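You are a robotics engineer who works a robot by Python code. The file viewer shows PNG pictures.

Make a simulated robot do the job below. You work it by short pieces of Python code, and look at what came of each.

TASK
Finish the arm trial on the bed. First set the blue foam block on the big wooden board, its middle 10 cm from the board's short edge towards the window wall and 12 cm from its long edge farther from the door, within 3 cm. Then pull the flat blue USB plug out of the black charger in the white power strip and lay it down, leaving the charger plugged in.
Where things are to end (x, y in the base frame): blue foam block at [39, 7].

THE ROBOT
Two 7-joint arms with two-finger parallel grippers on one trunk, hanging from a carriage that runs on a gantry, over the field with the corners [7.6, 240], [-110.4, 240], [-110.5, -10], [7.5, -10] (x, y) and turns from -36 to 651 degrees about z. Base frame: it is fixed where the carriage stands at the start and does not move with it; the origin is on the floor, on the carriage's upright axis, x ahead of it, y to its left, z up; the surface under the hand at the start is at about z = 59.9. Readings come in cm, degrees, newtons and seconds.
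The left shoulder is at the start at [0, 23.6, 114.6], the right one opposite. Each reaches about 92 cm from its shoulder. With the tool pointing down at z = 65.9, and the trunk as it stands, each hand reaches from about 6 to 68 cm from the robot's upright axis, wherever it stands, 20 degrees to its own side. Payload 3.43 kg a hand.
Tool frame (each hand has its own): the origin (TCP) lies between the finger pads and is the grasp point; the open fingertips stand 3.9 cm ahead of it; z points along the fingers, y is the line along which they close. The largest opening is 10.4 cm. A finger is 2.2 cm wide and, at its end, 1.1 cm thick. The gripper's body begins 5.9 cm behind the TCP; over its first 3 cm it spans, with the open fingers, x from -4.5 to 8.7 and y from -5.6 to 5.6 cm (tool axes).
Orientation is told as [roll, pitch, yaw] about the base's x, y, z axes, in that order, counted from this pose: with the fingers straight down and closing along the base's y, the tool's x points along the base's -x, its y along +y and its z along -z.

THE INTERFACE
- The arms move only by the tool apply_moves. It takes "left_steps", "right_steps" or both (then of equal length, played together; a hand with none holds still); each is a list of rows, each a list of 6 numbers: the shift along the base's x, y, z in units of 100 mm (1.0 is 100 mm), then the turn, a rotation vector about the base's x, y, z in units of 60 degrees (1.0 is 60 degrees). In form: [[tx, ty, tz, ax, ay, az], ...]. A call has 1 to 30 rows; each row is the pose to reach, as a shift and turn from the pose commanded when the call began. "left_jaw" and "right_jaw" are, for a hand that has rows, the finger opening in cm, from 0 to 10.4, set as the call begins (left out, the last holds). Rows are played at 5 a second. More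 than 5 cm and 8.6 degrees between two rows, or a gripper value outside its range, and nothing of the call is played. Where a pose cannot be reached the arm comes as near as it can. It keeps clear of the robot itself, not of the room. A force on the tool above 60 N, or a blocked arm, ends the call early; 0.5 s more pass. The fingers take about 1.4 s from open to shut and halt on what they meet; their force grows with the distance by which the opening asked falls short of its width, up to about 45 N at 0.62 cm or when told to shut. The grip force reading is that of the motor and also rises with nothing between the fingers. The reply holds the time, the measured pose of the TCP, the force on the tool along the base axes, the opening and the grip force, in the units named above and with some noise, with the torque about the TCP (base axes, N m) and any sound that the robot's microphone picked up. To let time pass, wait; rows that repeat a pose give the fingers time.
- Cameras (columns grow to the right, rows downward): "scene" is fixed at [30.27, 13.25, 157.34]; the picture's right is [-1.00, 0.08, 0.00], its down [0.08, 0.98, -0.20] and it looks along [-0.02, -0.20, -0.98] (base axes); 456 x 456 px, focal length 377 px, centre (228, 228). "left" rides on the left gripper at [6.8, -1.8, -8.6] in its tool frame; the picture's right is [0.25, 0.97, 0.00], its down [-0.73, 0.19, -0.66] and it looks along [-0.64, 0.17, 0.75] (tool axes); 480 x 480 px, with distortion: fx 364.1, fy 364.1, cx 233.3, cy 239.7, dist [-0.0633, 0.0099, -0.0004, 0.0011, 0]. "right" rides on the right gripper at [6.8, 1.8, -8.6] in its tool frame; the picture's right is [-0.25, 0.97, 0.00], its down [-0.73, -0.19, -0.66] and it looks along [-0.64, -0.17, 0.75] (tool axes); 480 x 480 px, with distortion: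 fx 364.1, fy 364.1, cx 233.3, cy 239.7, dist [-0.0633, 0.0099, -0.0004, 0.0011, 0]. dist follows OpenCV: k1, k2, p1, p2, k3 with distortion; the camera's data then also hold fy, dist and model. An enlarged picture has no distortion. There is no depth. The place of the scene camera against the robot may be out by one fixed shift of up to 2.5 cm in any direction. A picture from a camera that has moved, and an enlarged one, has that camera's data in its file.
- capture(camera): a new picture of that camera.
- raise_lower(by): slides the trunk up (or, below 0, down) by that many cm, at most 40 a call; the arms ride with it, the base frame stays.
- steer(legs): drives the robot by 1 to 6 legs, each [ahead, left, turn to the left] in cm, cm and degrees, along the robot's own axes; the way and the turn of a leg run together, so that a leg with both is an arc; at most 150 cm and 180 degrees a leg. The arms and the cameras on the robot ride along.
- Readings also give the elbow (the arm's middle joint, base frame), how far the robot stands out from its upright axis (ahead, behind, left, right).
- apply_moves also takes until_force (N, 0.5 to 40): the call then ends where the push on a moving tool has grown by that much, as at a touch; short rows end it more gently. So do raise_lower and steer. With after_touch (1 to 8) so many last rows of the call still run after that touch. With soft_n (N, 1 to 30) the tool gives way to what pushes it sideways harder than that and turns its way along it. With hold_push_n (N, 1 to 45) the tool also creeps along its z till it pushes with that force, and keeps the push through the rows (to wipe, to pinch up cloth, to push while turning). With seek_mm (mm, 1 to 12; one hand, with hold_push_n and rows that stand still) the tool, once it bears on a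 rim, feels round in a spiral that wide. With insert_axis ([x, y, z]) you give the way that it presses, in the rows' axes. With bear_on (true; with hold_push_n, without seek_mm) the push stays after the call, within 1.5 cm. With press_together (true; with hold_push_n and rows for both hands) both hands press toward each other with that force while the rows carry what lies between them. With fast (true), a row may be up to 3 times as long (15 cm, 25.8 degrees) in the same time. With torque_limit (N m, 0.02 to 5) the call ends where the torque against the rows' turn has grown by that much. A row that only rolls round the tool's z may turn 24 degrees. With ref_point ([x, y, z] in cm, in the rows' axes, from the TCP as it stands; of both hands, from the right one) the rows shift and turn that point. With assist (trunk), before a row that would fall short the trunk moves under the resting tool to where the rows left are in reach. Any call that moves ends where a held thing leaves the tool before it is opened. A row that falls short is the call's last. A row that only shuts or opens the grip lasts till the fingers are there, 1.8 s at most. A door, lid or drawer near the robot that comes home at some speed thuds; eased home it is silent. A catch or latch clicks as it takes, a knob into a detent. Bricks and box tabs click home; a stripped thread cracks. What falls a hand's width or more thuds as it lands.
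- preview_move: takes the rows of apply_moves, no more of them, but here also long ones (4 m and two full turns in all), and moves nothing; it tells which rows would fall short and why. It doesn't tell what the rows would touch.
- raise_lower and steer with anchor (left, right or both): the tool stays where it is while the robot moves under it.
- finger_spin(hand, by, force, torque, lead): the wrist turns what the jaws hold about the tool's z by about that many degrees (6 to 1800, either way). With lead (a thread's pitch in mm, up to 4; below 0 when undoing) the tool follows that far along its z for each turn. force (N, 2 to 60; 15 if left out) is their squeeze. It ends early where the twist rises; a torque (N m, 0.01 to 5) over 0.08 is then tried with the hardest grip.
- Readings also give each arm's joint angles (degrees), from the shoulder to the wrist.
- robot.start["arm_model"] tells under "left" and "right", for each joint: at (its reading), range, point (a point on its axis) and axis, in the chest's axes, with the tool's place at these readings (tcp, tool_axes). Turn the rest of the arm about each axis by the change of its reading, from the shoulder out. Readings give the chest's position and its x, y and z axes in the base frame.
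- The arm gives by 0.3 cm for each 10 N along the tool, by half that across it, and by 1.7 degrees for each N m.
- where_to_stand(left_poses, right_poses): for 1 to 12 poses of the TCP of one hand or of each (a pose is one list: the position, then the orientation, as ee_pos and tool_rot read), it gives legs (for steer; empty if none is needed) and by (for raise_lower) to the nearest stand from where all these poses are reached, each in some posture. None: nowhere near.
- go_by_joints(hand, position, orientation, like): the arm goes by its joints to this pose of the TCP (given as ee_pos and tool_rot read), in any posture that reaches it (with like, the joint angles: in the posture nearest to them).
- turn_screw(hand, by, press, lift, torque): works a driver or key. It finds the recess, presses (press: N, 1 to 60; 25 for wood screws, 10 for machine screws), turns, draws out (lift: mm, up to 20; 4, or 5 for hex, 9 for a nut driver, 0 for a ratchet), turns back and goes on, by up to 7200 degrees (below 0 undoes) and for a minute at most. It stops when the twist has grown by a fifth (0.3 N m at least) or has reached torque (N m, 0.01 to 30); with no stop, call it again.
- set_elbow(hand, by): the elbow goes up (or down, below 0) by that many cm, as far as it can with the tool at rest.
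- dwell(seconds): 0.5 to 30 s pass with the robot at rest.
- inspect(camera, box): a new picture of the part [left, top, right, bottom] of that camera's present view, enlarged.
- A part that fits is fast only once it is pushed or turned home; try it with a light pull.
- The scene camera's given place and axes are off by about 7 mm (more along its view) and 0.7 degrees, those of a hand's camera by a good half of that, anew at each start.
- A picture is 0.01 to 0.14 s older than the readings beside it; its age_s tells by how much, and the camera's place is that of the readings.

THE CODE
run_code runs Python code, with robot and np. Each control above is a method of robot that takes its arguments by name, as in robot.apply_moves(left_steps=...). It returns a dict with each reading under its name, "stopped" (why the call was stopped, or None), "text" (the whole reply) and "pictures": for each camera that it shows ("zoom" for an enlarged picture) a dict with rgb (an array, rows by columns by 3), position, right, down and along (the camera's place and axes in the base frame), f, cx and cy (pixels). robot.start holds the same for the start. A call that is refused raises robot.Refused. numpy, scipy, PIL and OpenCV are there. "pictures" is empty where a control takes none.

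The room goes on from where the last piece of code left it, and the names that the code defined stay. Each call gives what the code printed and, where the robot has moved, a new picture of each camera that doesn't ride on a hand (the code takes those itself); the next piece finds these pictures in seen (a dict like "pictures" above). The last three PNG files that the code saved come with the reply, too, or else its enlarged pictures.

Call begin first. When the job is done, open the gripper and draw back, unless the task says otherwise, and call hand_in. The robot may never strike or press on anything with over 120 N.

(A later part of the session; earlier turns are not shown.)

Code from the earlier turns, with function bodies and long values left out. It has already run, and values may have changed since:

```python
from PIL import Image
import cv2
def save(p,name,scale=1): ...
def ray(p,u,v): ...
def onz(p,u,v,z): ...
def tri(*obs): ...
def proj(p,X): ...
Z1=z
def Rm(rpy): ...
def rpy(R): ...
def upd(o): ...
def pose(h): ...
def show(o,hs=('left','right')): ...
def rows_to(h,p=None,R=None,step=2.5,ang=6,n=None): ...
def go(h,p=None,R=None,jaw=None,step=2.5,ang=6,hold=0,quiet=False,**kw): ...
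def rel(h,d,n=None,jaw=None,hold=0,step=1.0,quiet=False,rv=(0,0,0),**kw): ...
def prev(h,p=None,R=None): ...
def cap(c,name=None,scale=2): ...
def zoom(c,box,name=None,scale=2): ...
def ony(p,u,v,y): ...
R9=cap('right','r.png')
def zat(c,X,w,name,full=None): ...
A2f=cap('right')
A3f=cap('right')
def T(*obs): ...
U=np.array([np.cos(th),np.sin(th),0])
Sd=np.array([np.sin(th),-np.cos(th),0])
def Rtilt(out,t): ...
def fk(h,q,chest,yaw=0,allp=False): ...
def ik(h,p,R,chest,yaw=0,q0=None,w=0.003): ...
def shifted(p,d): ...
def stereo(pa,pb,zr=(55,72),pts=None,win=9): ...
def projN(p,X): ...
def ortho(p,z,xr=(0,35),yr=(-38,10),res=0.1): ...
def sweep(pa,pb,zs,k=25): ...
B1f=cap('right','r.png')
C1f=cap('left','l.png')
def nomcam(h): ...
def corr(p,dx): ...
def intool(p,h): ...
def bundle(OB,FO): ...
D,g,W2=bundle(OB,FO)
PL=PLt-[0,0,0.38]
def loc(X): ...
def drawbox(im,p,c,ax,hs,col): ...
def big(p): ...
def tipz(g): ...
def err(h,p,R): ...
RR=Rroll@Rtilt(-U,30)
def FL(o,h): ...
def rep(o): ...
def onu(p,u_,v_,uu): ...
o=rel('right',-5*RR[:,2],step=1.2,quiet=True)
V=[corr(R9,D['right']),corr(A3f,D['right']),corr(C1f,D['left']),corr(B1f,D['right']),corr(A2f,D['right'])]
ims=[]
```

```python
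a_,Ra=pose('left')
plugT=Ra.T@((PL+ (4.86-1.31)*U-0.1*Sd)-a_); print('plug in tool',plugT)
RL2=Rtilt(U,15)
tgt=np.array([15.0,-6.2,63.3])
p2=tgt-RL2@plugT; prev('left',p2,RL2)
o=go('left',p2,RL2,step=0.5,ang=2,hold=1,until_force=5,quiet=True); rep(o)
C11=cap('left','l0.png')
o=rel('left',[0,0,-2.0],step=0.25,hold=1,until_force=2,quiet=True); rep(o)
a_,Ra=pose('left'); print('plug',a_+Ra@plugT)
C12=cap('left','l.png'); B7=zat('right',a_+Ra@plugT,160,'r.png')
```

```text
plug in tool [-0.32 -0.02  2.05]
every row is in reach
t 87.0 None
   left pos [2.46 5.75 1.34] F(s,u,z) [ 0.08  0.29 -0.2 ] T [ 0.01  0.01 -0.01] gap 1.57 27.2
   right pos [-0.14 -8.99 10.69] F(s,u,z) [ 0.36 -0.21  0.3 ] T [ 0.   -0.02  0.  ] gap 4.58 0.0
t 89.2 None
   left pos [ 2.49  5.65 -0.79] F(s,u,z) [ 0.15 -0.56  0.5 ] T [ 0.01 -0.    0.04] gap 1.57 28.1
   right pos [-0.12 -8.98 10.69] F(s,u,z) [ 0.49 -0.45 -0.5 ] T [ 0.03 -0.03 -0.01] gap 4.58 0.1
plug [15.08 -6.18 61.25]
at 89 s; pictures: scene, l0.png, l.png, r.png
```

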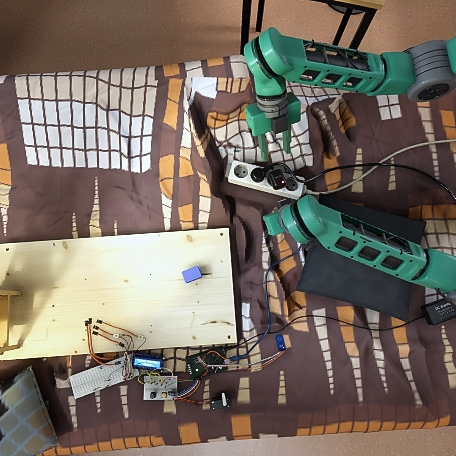

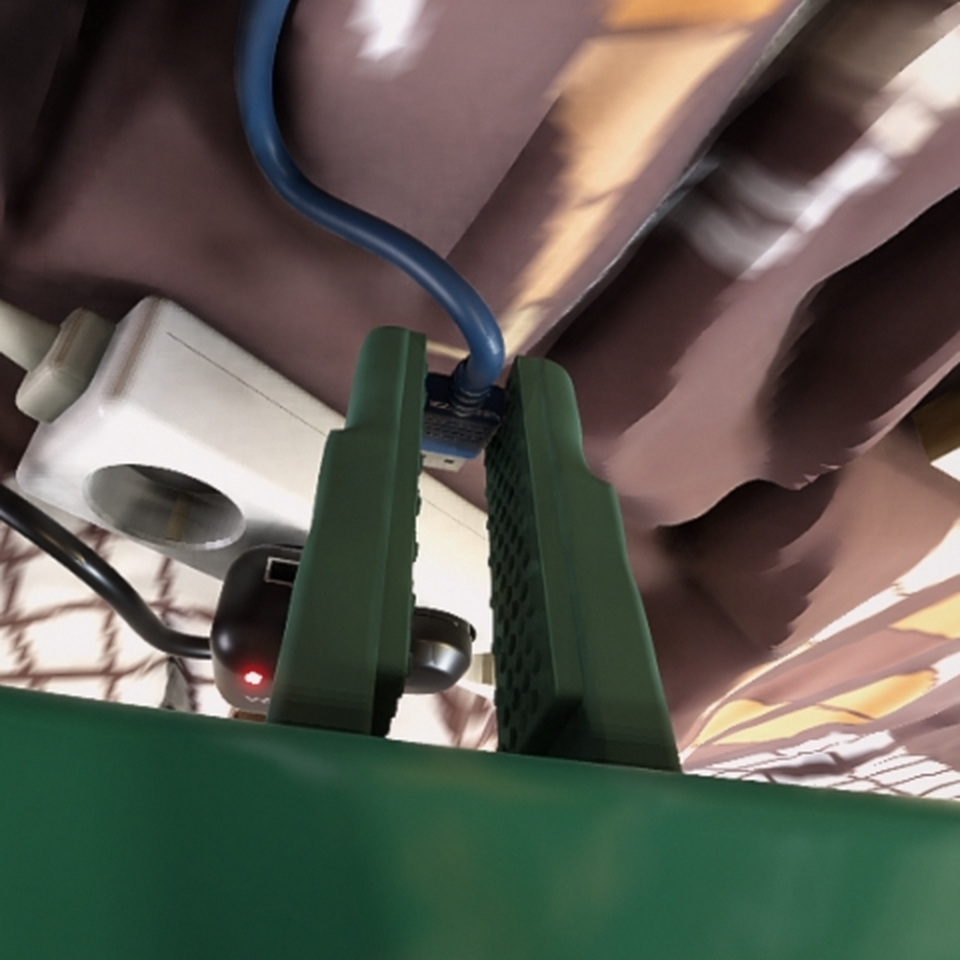

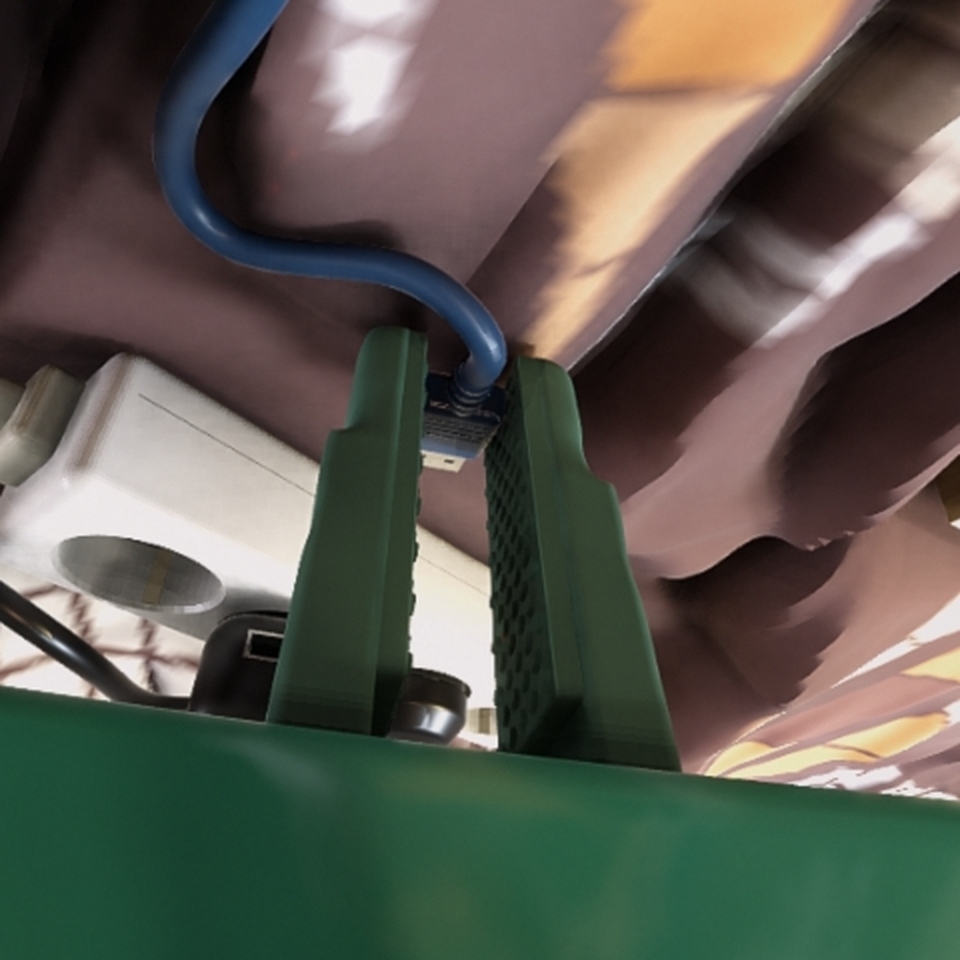

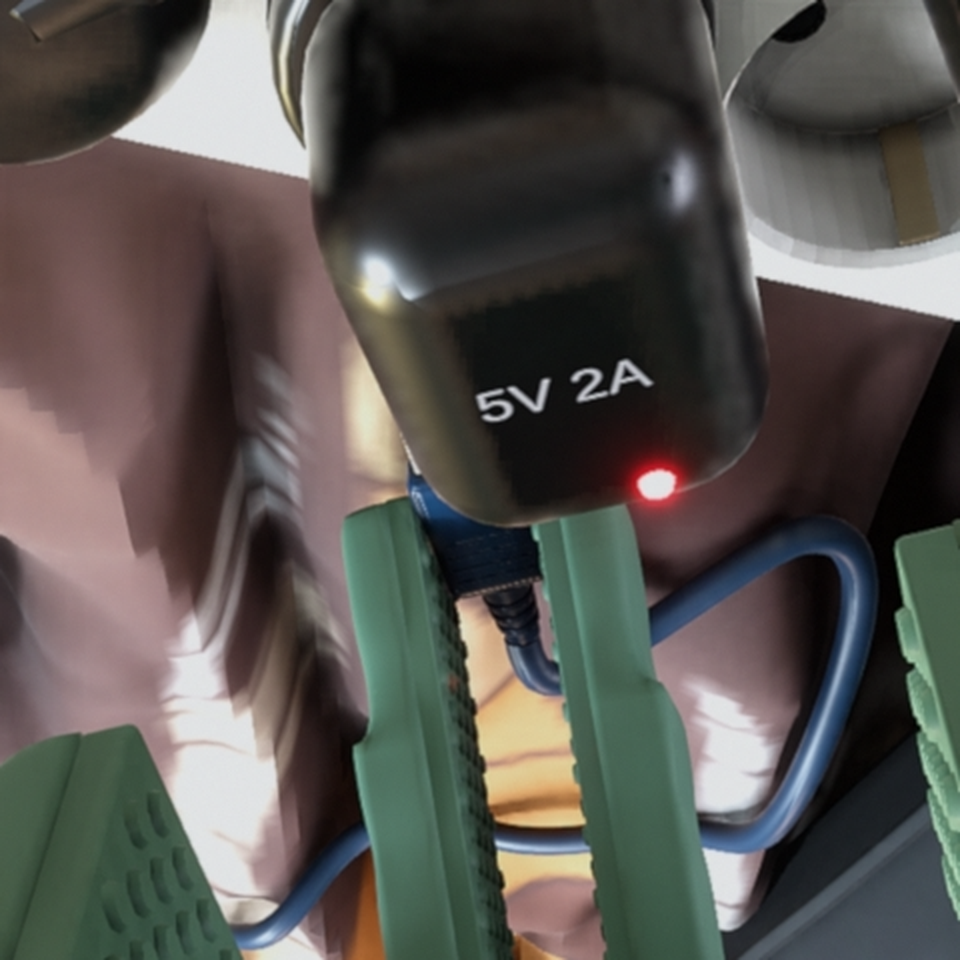

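```python
o=rel('left',[0,0,-1.5],step=0.12,hold=1,until_force=2,quiet=True); rep(o)
a_,Ra=pose('left'); print('plug',a_+Ra@plugT)
o=upd(robot.dwell(seconds=0.6)); rep(o)
C13=cap('left','l.png')
```

```text
t 90.4 stopped in row 4 (left hand): the force on the tool changed by as much as was asked; the commanded pose now lies on the row's line, as far along as the tool got
   left pos [ 2.61  5.55 -0.82] F(s,u,z) [-0.48  0.14  0.7 ] T [-0.02  0.03  0.03] gap 1.57 27.5
   right pos [-0.11 -8.99 10.69] F(s,u,z) [0.69 0.22 0.2 ] T [-0.01  0.01  0.  ] gap 4.58 0.1
plug [15.23 -6.24 61.22]
t 91.0 None
   left pos [ 2.61  5.55 -0.82] F(s,u,z) [-0.18 -0.26  0.5 ] T [0.01 0.03 0.04] gap 1.57 27.9
   right pos [-0.12 -8.98 10.69] F(s,u,z) [-0.44  0.65 -0.7 ] T [-0.03 -0.    0.01] gap 4.58 0.1
at 91 s; pictures: scene, l.png
```

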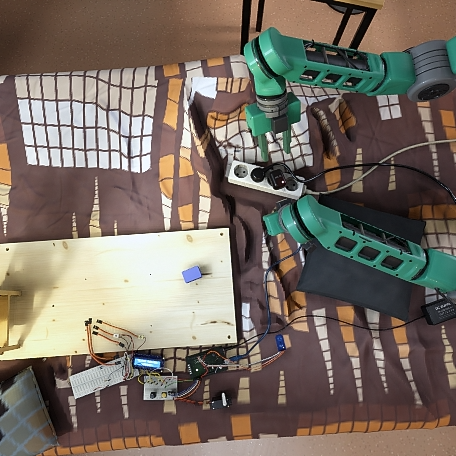

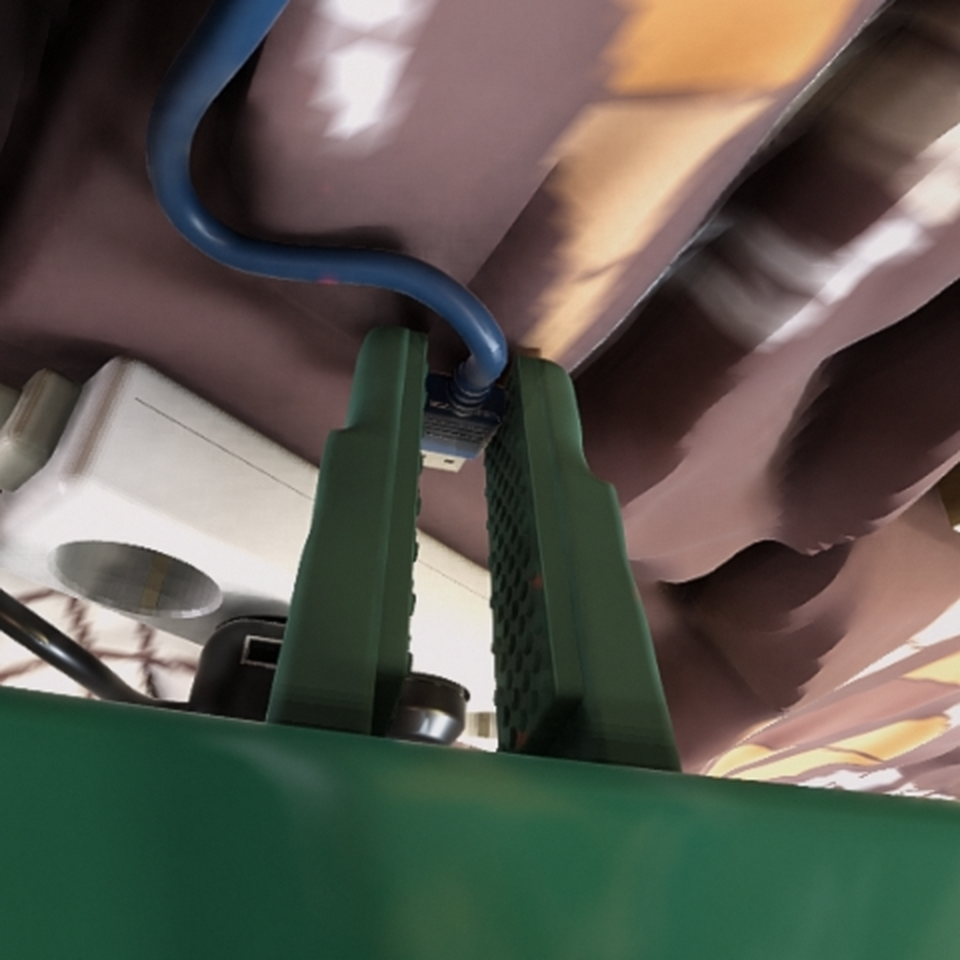

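```python
o=rel('left',[0,0,0.5],step=0.25,quiet=True)
o=rel('left',[-2.0,-0.3,0],step=0.4,hold=1,until_force=3,quiet=True); rep(o)
o=rel('left',[0,0,-2.4],step=0.12,hold=1,until_force=2,quiet=True); rep(o)
a_,Ra=pose('left'); print('plug',a_+Ra@plugT)
o=upd(robot.dwell(seconds=0.6)); rep(o)
C14=cap('left','l.png'); B8=zat('right',a_+Ra@plugT,160,'r.png')
```

```text
t 93.3 None
   left pos [ 0.52  5.95 -0.36] F(s,u,z) [ 0.1  -0.76  0.8 ] T [ 0.01  0.02 -0.01] gap 1.57 27.3
   right pos [-0.11 -9.   10.69] F(s,u,z) [ 0.62 -0.39 -0.1 ] T [-0.03 -0.    0.02] gap 4.58 0.1
t 95.0 stopped in row 6 (left hand): the force on the tool changed by as much as was asked; the commanded pose now lies on the row's line, as far along as the tool got
   left pos [ 0.55  5.92 -0.64] F(s,u,z) [-0.21 -1.08  0.9 ] T [ 0.05 -0.   -0.01] gap 1.57 27.4
   right pos [-0.11 -9.   10.7 ] F(s,u,z) [0.26 0.55 0.  ] T [ 0.01 -0.04  0.  ] gap 4.58 0.1
plug [13.15 -6.46 61.4 ]
t 95.6 None
   left pos [ 0.56  5.91 -0.62] F(s,u,z) [ 0.37 -0.52  1.5 ] T [-0.    0.02  0.  ] gap 1.57 27.9
   right pos [-0.1 -9.  10.7] F(s,u,z) [ 0.05 -0.54 -0.4 ] T [0.02 0.01 0.01] gap 4.58 0.1
at 96 s; pictures: scene, l.png, r.png
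```

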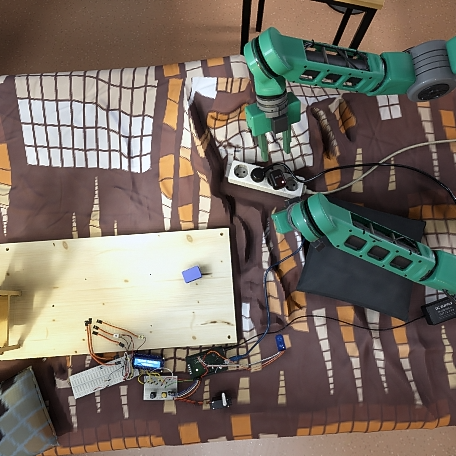

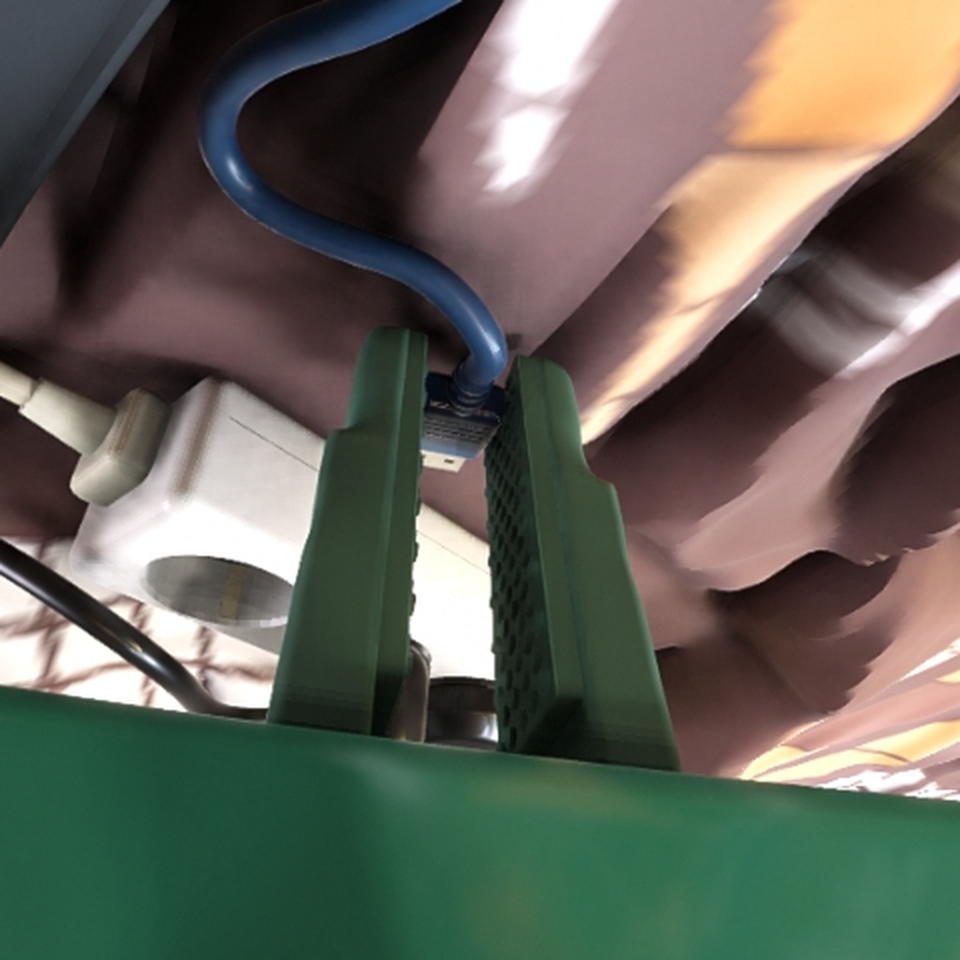

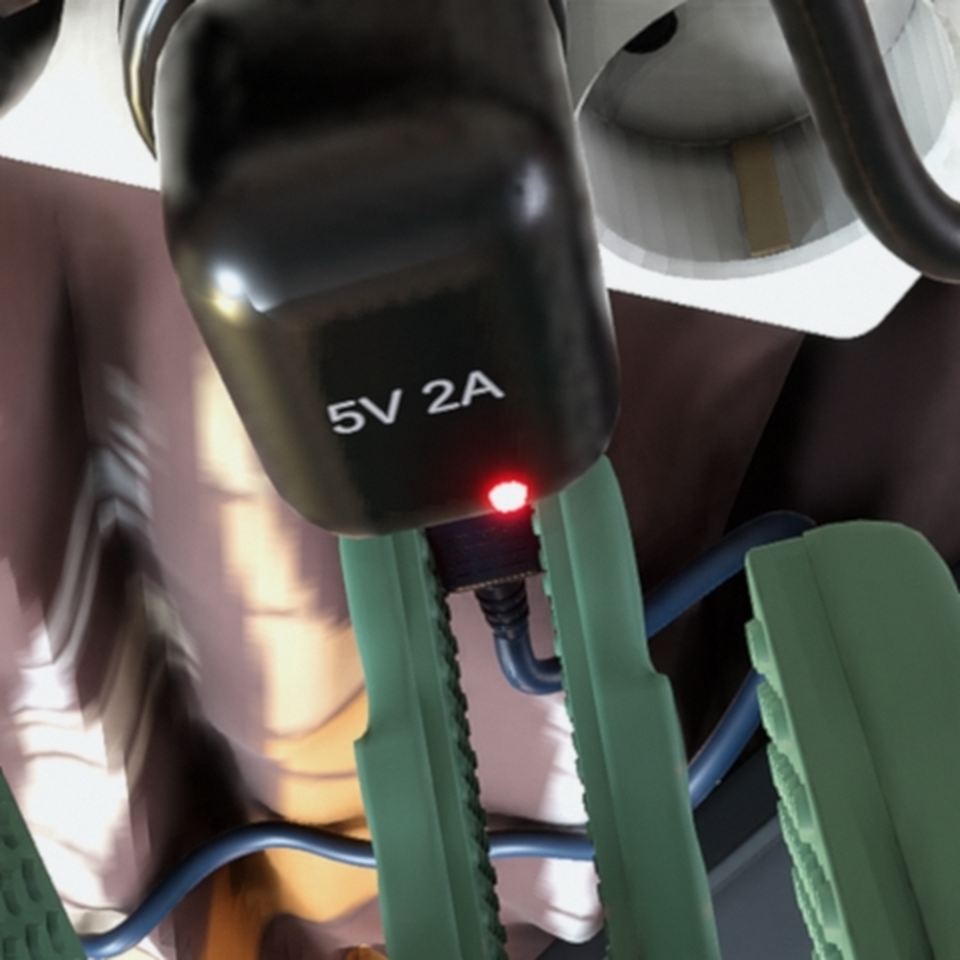

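```python
o=rel('left',[0,0,1.0],step=0.3,quiet=True)
o=rel('left',[-0.2,2.2,0],step=0.4,hold=1,until_force=3,quiet=True); rep(o)
o=rel('left',[0,0,-2.0],step=0.12,hold=1,until_force=2,quiet=True); rep(o)
a_,Ra=pose('left'); print('plug',a_+Ra@plugT)
o=upd(robot.dwell(seconds=0.6)); rep(o)
C15=cap('left','l.png'); B9=zat('right',a_+Ra@plugT,160,'r.png')
```

```text
t 98.4 None
   left pos [0.87 8.18 0.26] F(s,u,z) [-0.87 -0.48 -0.7 ] T [-0.    0.03 -0.01] gap 1.57 27.3
   right pos [-0.11 -9.   10.7 ] F(s,u,z) [ 0.71 -0.41 -1.  ] T [ 0.01  0.01 -0.02] gap 4.58 0.1
t 100.0 stopped in row 6 (left hand): the force on the tool changed by as much as was asked; the commanded pose now lies on the row's line, as far along as the tool got
   left pos [ 0.87  8.01 -0.1 ] F(s,u,z) [ 1.02 -1.54  0.8 ] T [0.   0.   0.01] gap 1.57 27.5
   right pos [-0.1  -9.01 10.7 ] F(s,u,z) [ 0.55 -0.26  0.1 ] T [-0.01  0.    0.02] gap 4.58 0.0
plug [12.89 -4.36 61.94]
t 100.6 None
   left pos [ 0.87  8.01 -0.09] F(s,u,z) [ 1.24 -0.77  1.6 ] T [0.03 0.01 0.02] gap 1.57 28.0
   right pos [-0.1  -9.01 10.7 ] F(s,u,z) [ 0.67  0.54 -0.5 ] T [-0.   -0.01  0.03] gap 4.58 0.0
at 101 s; pictures: scene, l.png, r.png
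```

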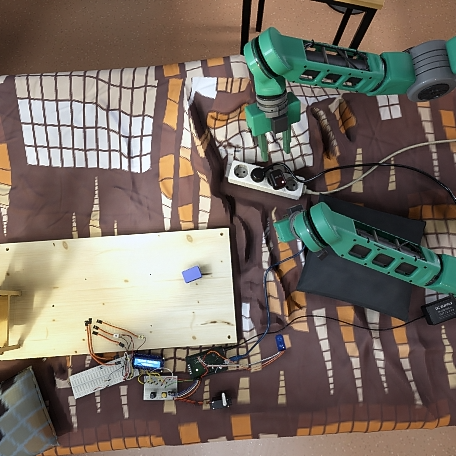

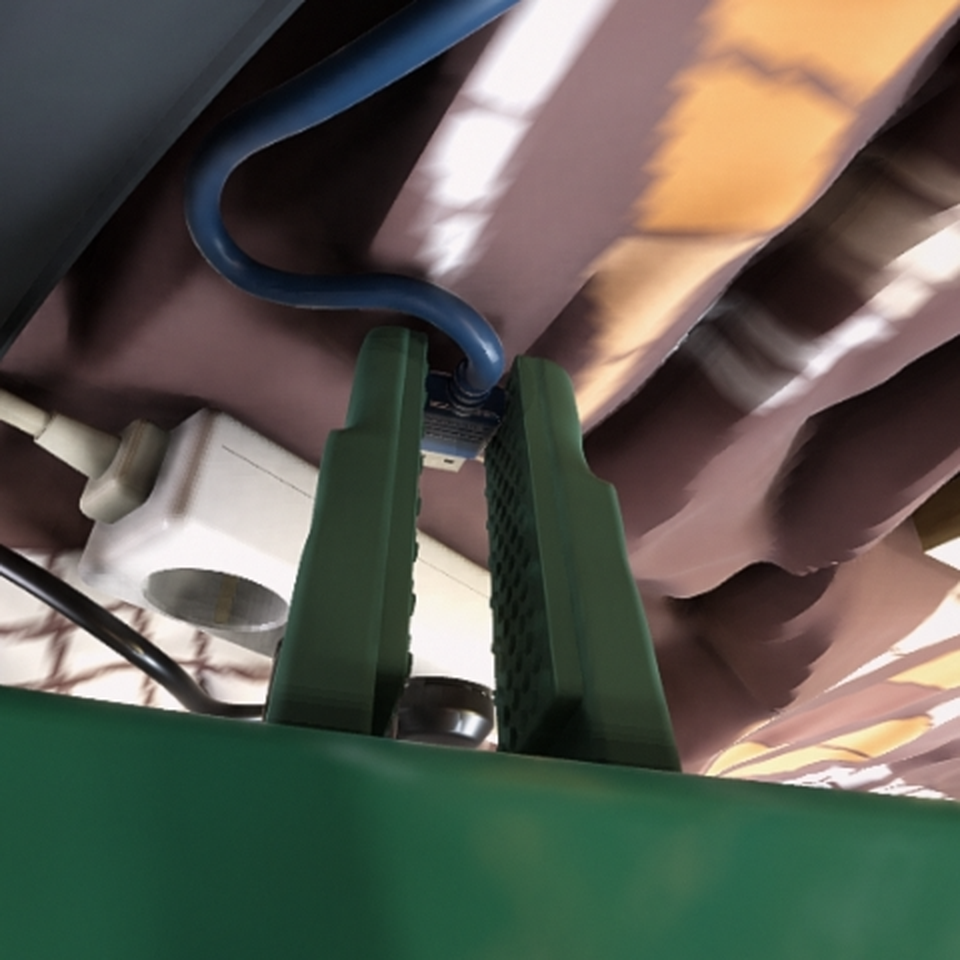

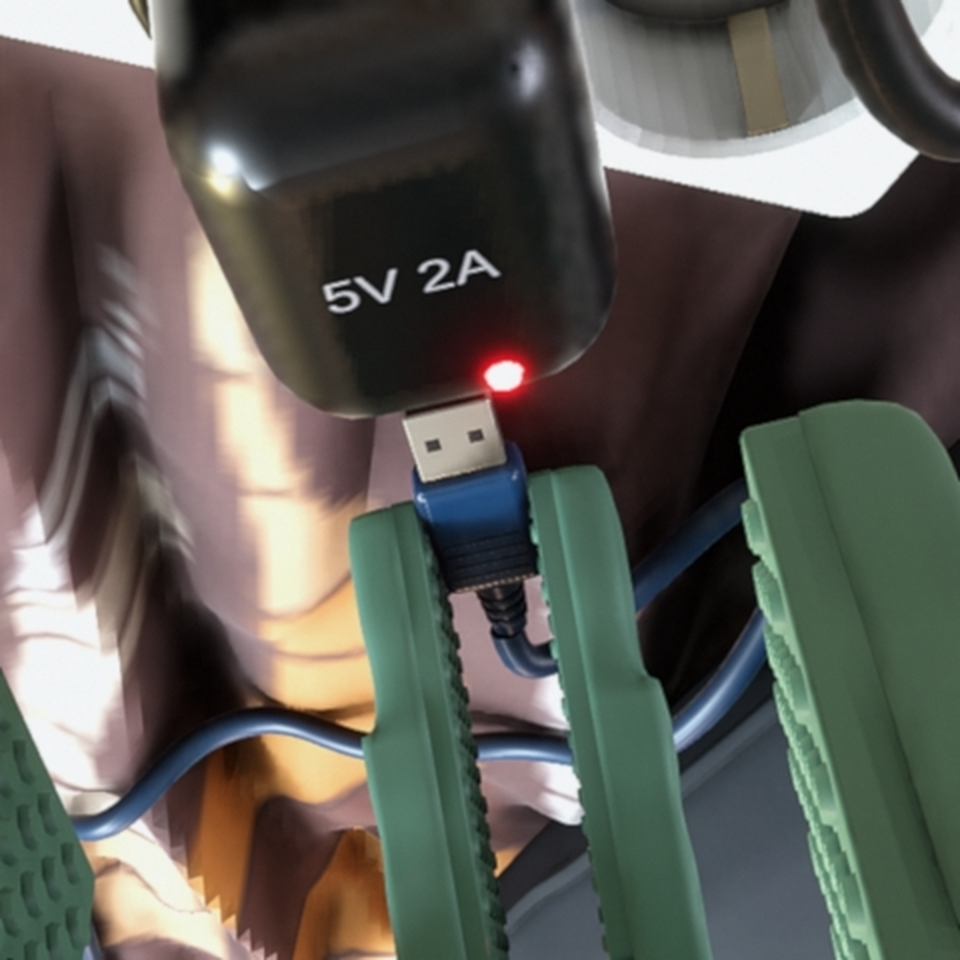

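```python
o=rel('left',[0,0,0.05],n=1,jaw=1.95,hold=4,quiet=True); rep(o)
C16=cap('left','l0.png')
o=rel('left',[0,0,0.15],n=1,jaw=2.6,hold=3,quiet=True); rep(o)
o=rel('left',-2.5*RL2[:,2],step=0.4,quiet=True); rep(o)
C17=cap('left','l.png'); B10=zat('right',[13,-4.5,61],160,'r.png')
```

```text
t 102.4 None
   left pos [0.88 8.03 0.05] F(s,u,z) [-0.06 -0.19  2.3 ] T [0.   0.05 0.  ] gap 1.95 0.0
   right pos [-0.09 -8.99 10.7 ] F(s,u,z) [-0.54 -0.78  0.  ] T [0.02 0.01 0.01] gap 4.58 0.0
t 103.3 None
   left pos [0.9  8.09 0.21] F(s,u,z) [ 0.37 -1.25  2.7 ] T [-0.02  0.01  0.04] gap 2.52 0.0
   right pos [-0.08 -9.01 10.7 ] F(s,u,z) [ 0.29 -0.08 -0.5 ] T [0.   0.01 0.  ] gap 4.58 0.0
t 105.1 None
   left pos [0.92 8.77 2.51] F(s,u,z) [-0.56 -0.15  0.1 ] T [-0.01  0.    0.01] gap 2.54 0.1
   right pos [-0.13 -8.97 10.69] F(s,u,z) [0.59 0.25 0.3 ] T [-0.01 -0.01 -0.01] gap 4.58 0.1
at 105 s; pictures: scene, l0.png, l.png, r.png
```

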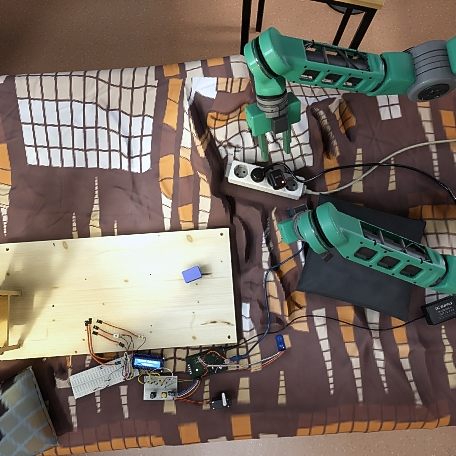

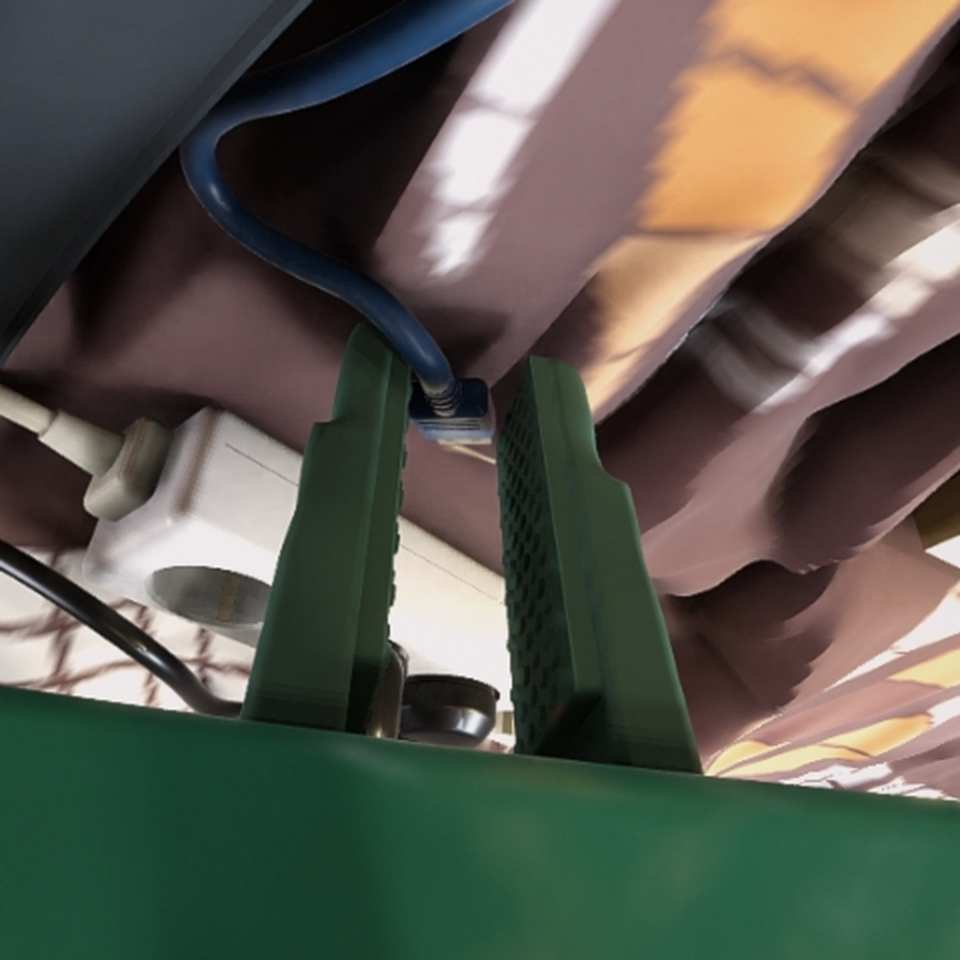

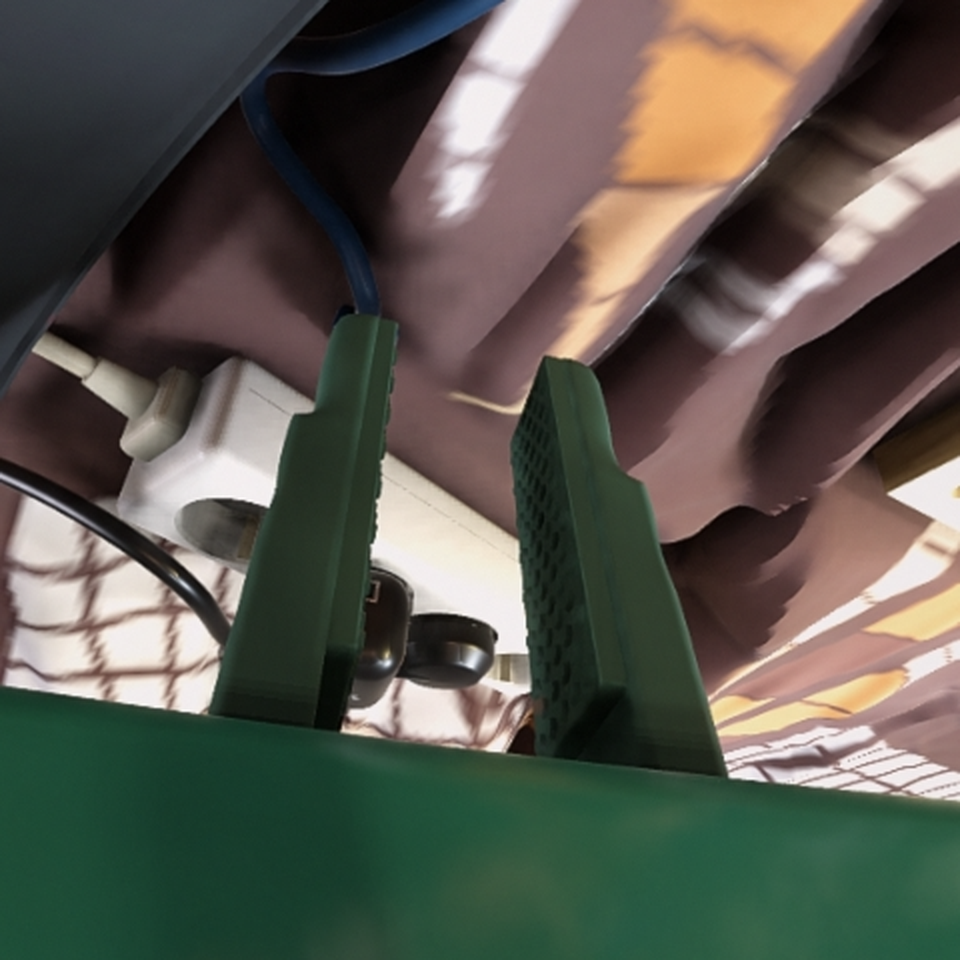

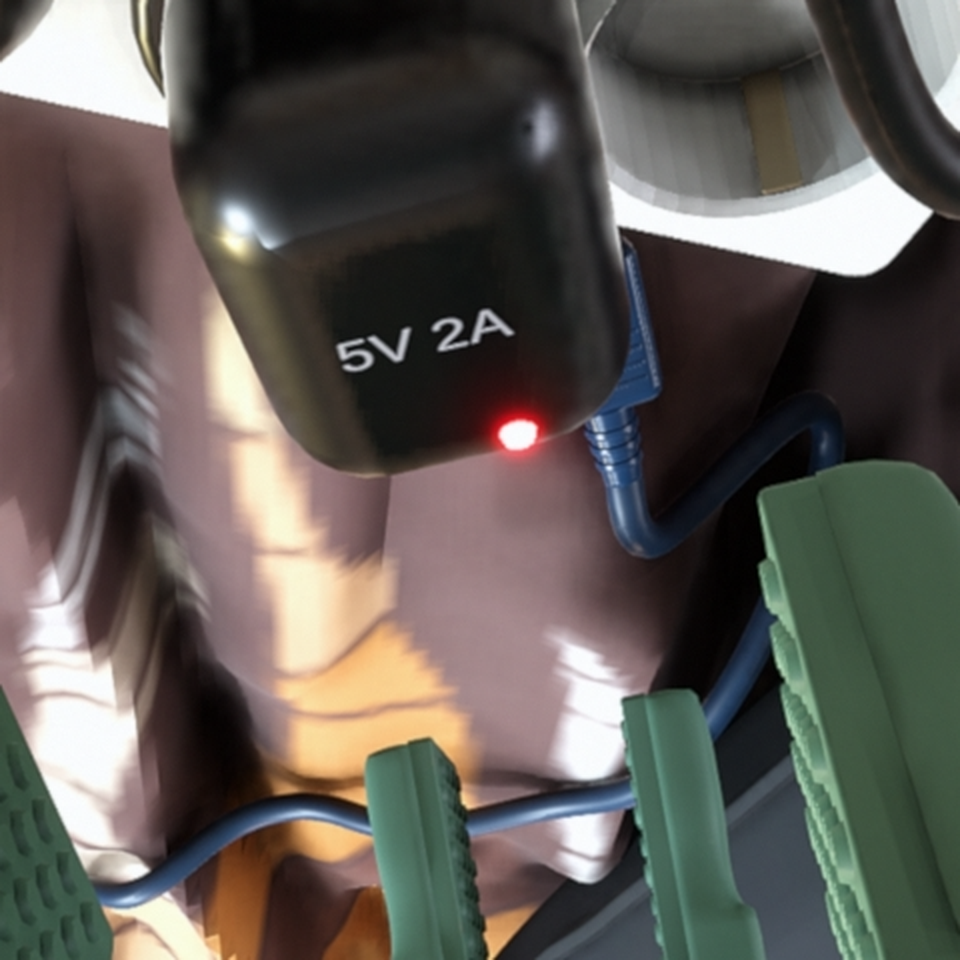

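```python
o=rel('left',[0,2,9],step=1.5,quiet=True); rep(o)
C18=cap('left'); C19=zat('left',[12.5,-7.5,60],150,'l.png',C18)
prev('left',[6,12,80],RL2)
o=go('left',[6,12,80],RL2,jaw=10.4,step=2)
o=go('right',[16,-26,82],RR,jaw=10.4,step=2)
Z9=zoom('scene',[235,150,335,250],'z9.png'); S4=cap('scene','s.png')
```

```text
t 106.9 None
   left pos [ 1.28 10.78 11.41] F(s,u,z) [-0.15 -0.16  0.3 ] T [-0.01 -0.01  0.01] gap 2.54 0.0
   right pos [-0.11 -8.98 10.69] F(s,u,z) [ 0.22  0.04 -0.2 ] T [0.02 0.   0.01] gap 4.58 0.0
every row is in reach
t 109.2 stopped None
  left [6.1, 11.8, 79.9] [-0.4, -15.0, -74.0] F [-0.3, 0.2, -0.4] T [0.01, -0.02, 0.02] gap 10.37 0.0 elb [-29.95, 15.48, 85.95] j [2.9, -62.1, 74.9, 106.0, 81.0, -153.5, -4.9]
t 110.7 stopped None
  right [16.08, -25.7, 81.38] [-1.3, -30.0, 106.3] F [0.6, 0.2, -0.3] T [-0.01, 0.01, -0.03] gap 10.42 0.0 elb [-17.43, -31.57, 89.95] j [6.6, -36.9, 89.2, 58.8, 107.4, -165.0, -23.6]
at 111 s; pictures: scene, l.png, z9.png, s.png
```

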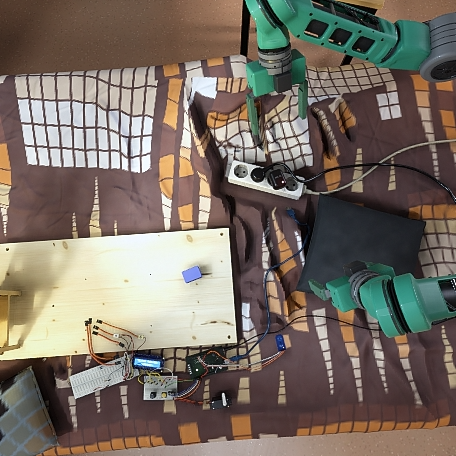

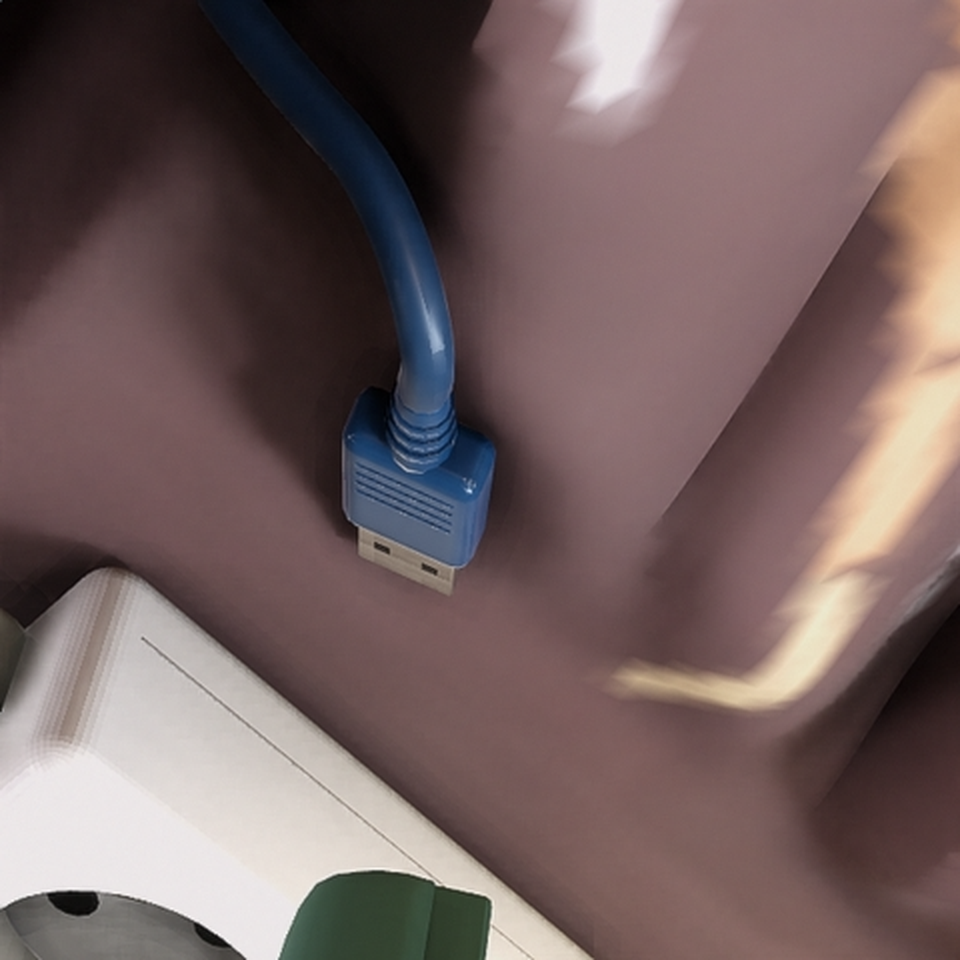

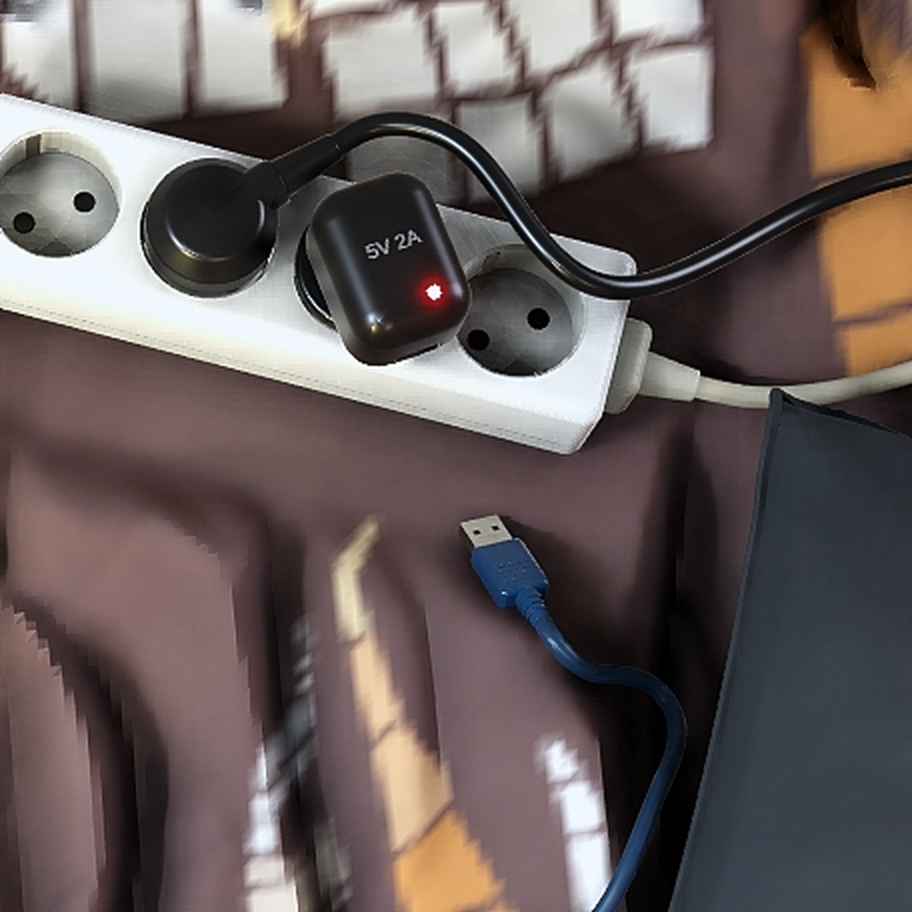

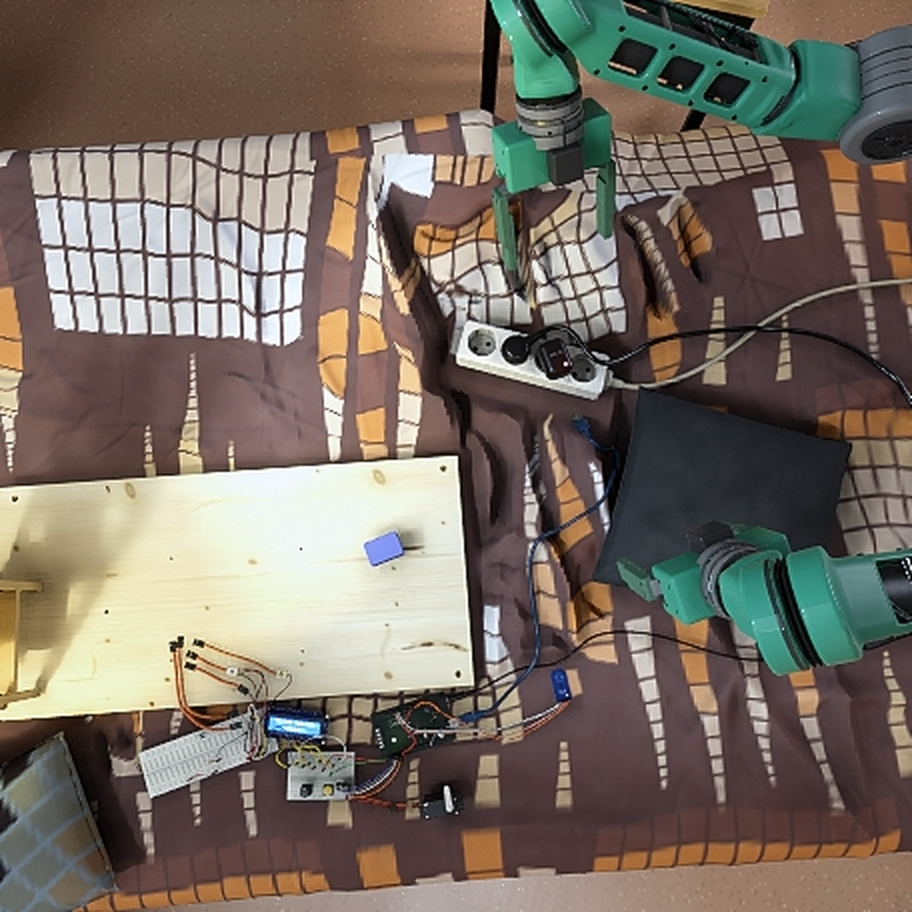

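```python
o=upd(robot.dwell(seconds=4)); rep(o)
Z10=zoom('scene',[235,150,335,250])
dif=np.abs(cv2.GaussianBlur(Z10['rgb'].astype(float),(0,0),1.5)-cv2.GaussianBlur(Z9['rgb'].astype(float),(0,0),1.5)).max(2); print('max change',dif.max())
Z11=zoom('scene',[150,215,290,355],'z11.png')
im=Z11['rgb'].astype(int); m=(im[...,2]>150)&(im[...,2]-im[...,0]>60); m[:, 250:]=False; m[300:]=False
vv,uu=np.nonzero(m); c_=onz(Z11,uu.mean()+.5,vv.mean()+.5,62.8)
k1=onz(S4,457/2,456/2,60); k2=onz(S4,473/2,686/2,60); k3=onz(S4,0,487/2,60)
def dl(p,a,b):
    d=(b-a)[:2]/np.linalg.norm((b-a)[:2]); e=(p-a)[:2]; return abs(d[0]*e[1]-d[1]*e[0])
print('from short edge',dl(c_,k1,k2),'from long edge',dl(c_,k1,k3),'base',c_-k1+W2['bc'])
```

```text
t 114.7 None
   left pos [-1.19 24.83 16.05] F(s,u,z) [-0.03 -0.1  -0.7 ] T [-0.01 -0.03  0.03] gap 10.37 0.1
   right pos [ -1.92 -14.23  17.43] F(s,u,z) [-0.26  0.18  0.3 ] T [-0.    0.02 -0.01] gap 10.42 0.1
max change 21.866081805046903
from short edge 10.042171557990605 from long edge 11.732012227003581 base [38.68  7.41 62.78]
at 115 s; pictures: scene, z11.png
```

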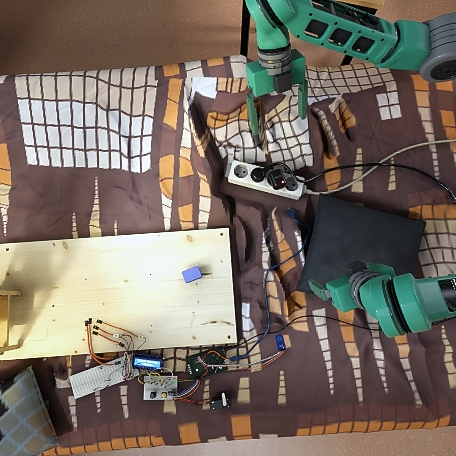

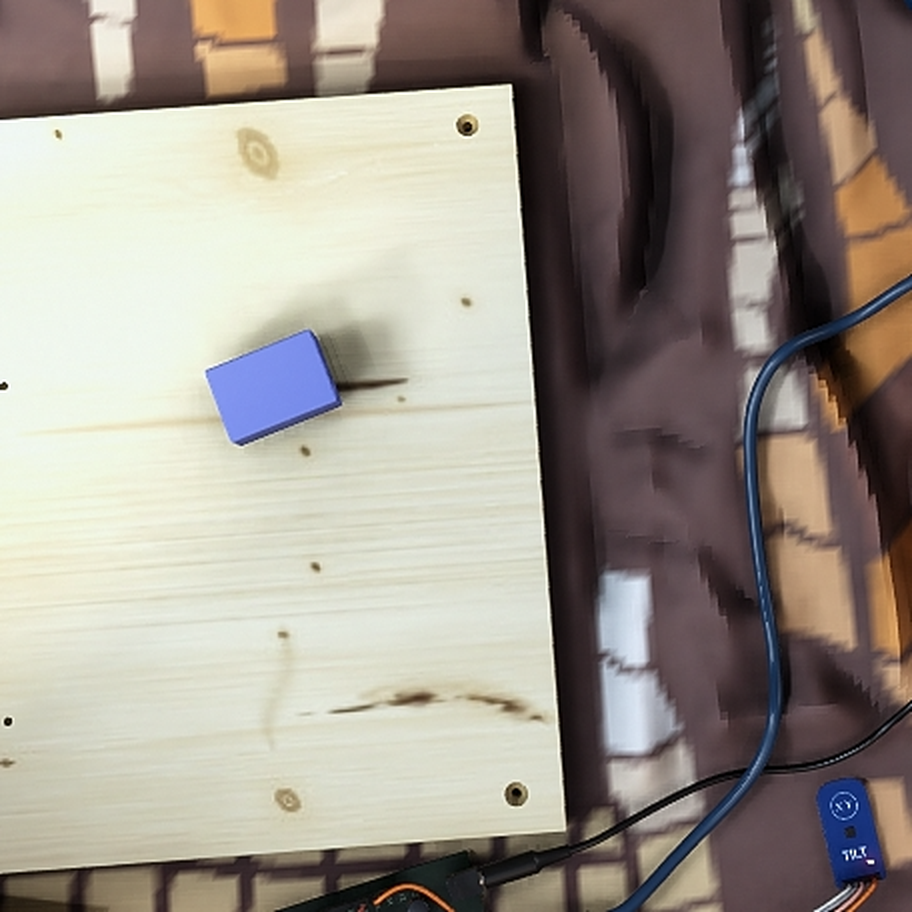

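```python
print(np.unravel_index(dif.argmax(),dif.shape),(dif>10).sum())
o=upd(robot.dwell(seconds=6))
Z12=zoom('scene',[235,150,335,250],'z12.png')
for z_ in (Z9,Z10,Z12):
    im=z_['rgb'][250:310,220:285].astype(int); m=(im[...,2]-im[...,0]>30); vv,uu=np.nonzero(m); print(round(uu.mean(),2),round(vv.mean(),2),m.sum())
```

```text
(np.int64(68), np.int64(220)) 154
35.5 38.45 986
35.49 38.45 990
35.47 38.45 988
at 121 s; pictures: scene, z12.png
```

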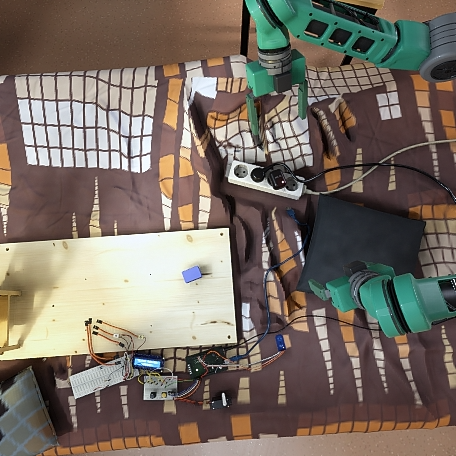

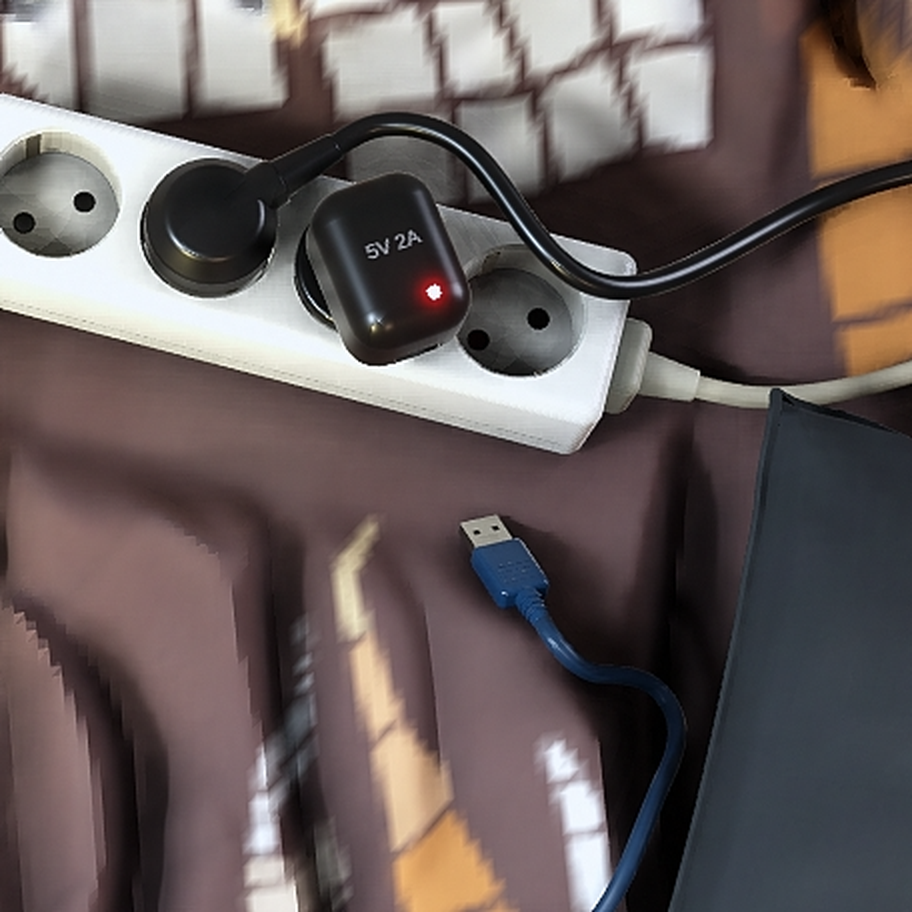

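Request:
hand_in()

```text
Handed in.
```

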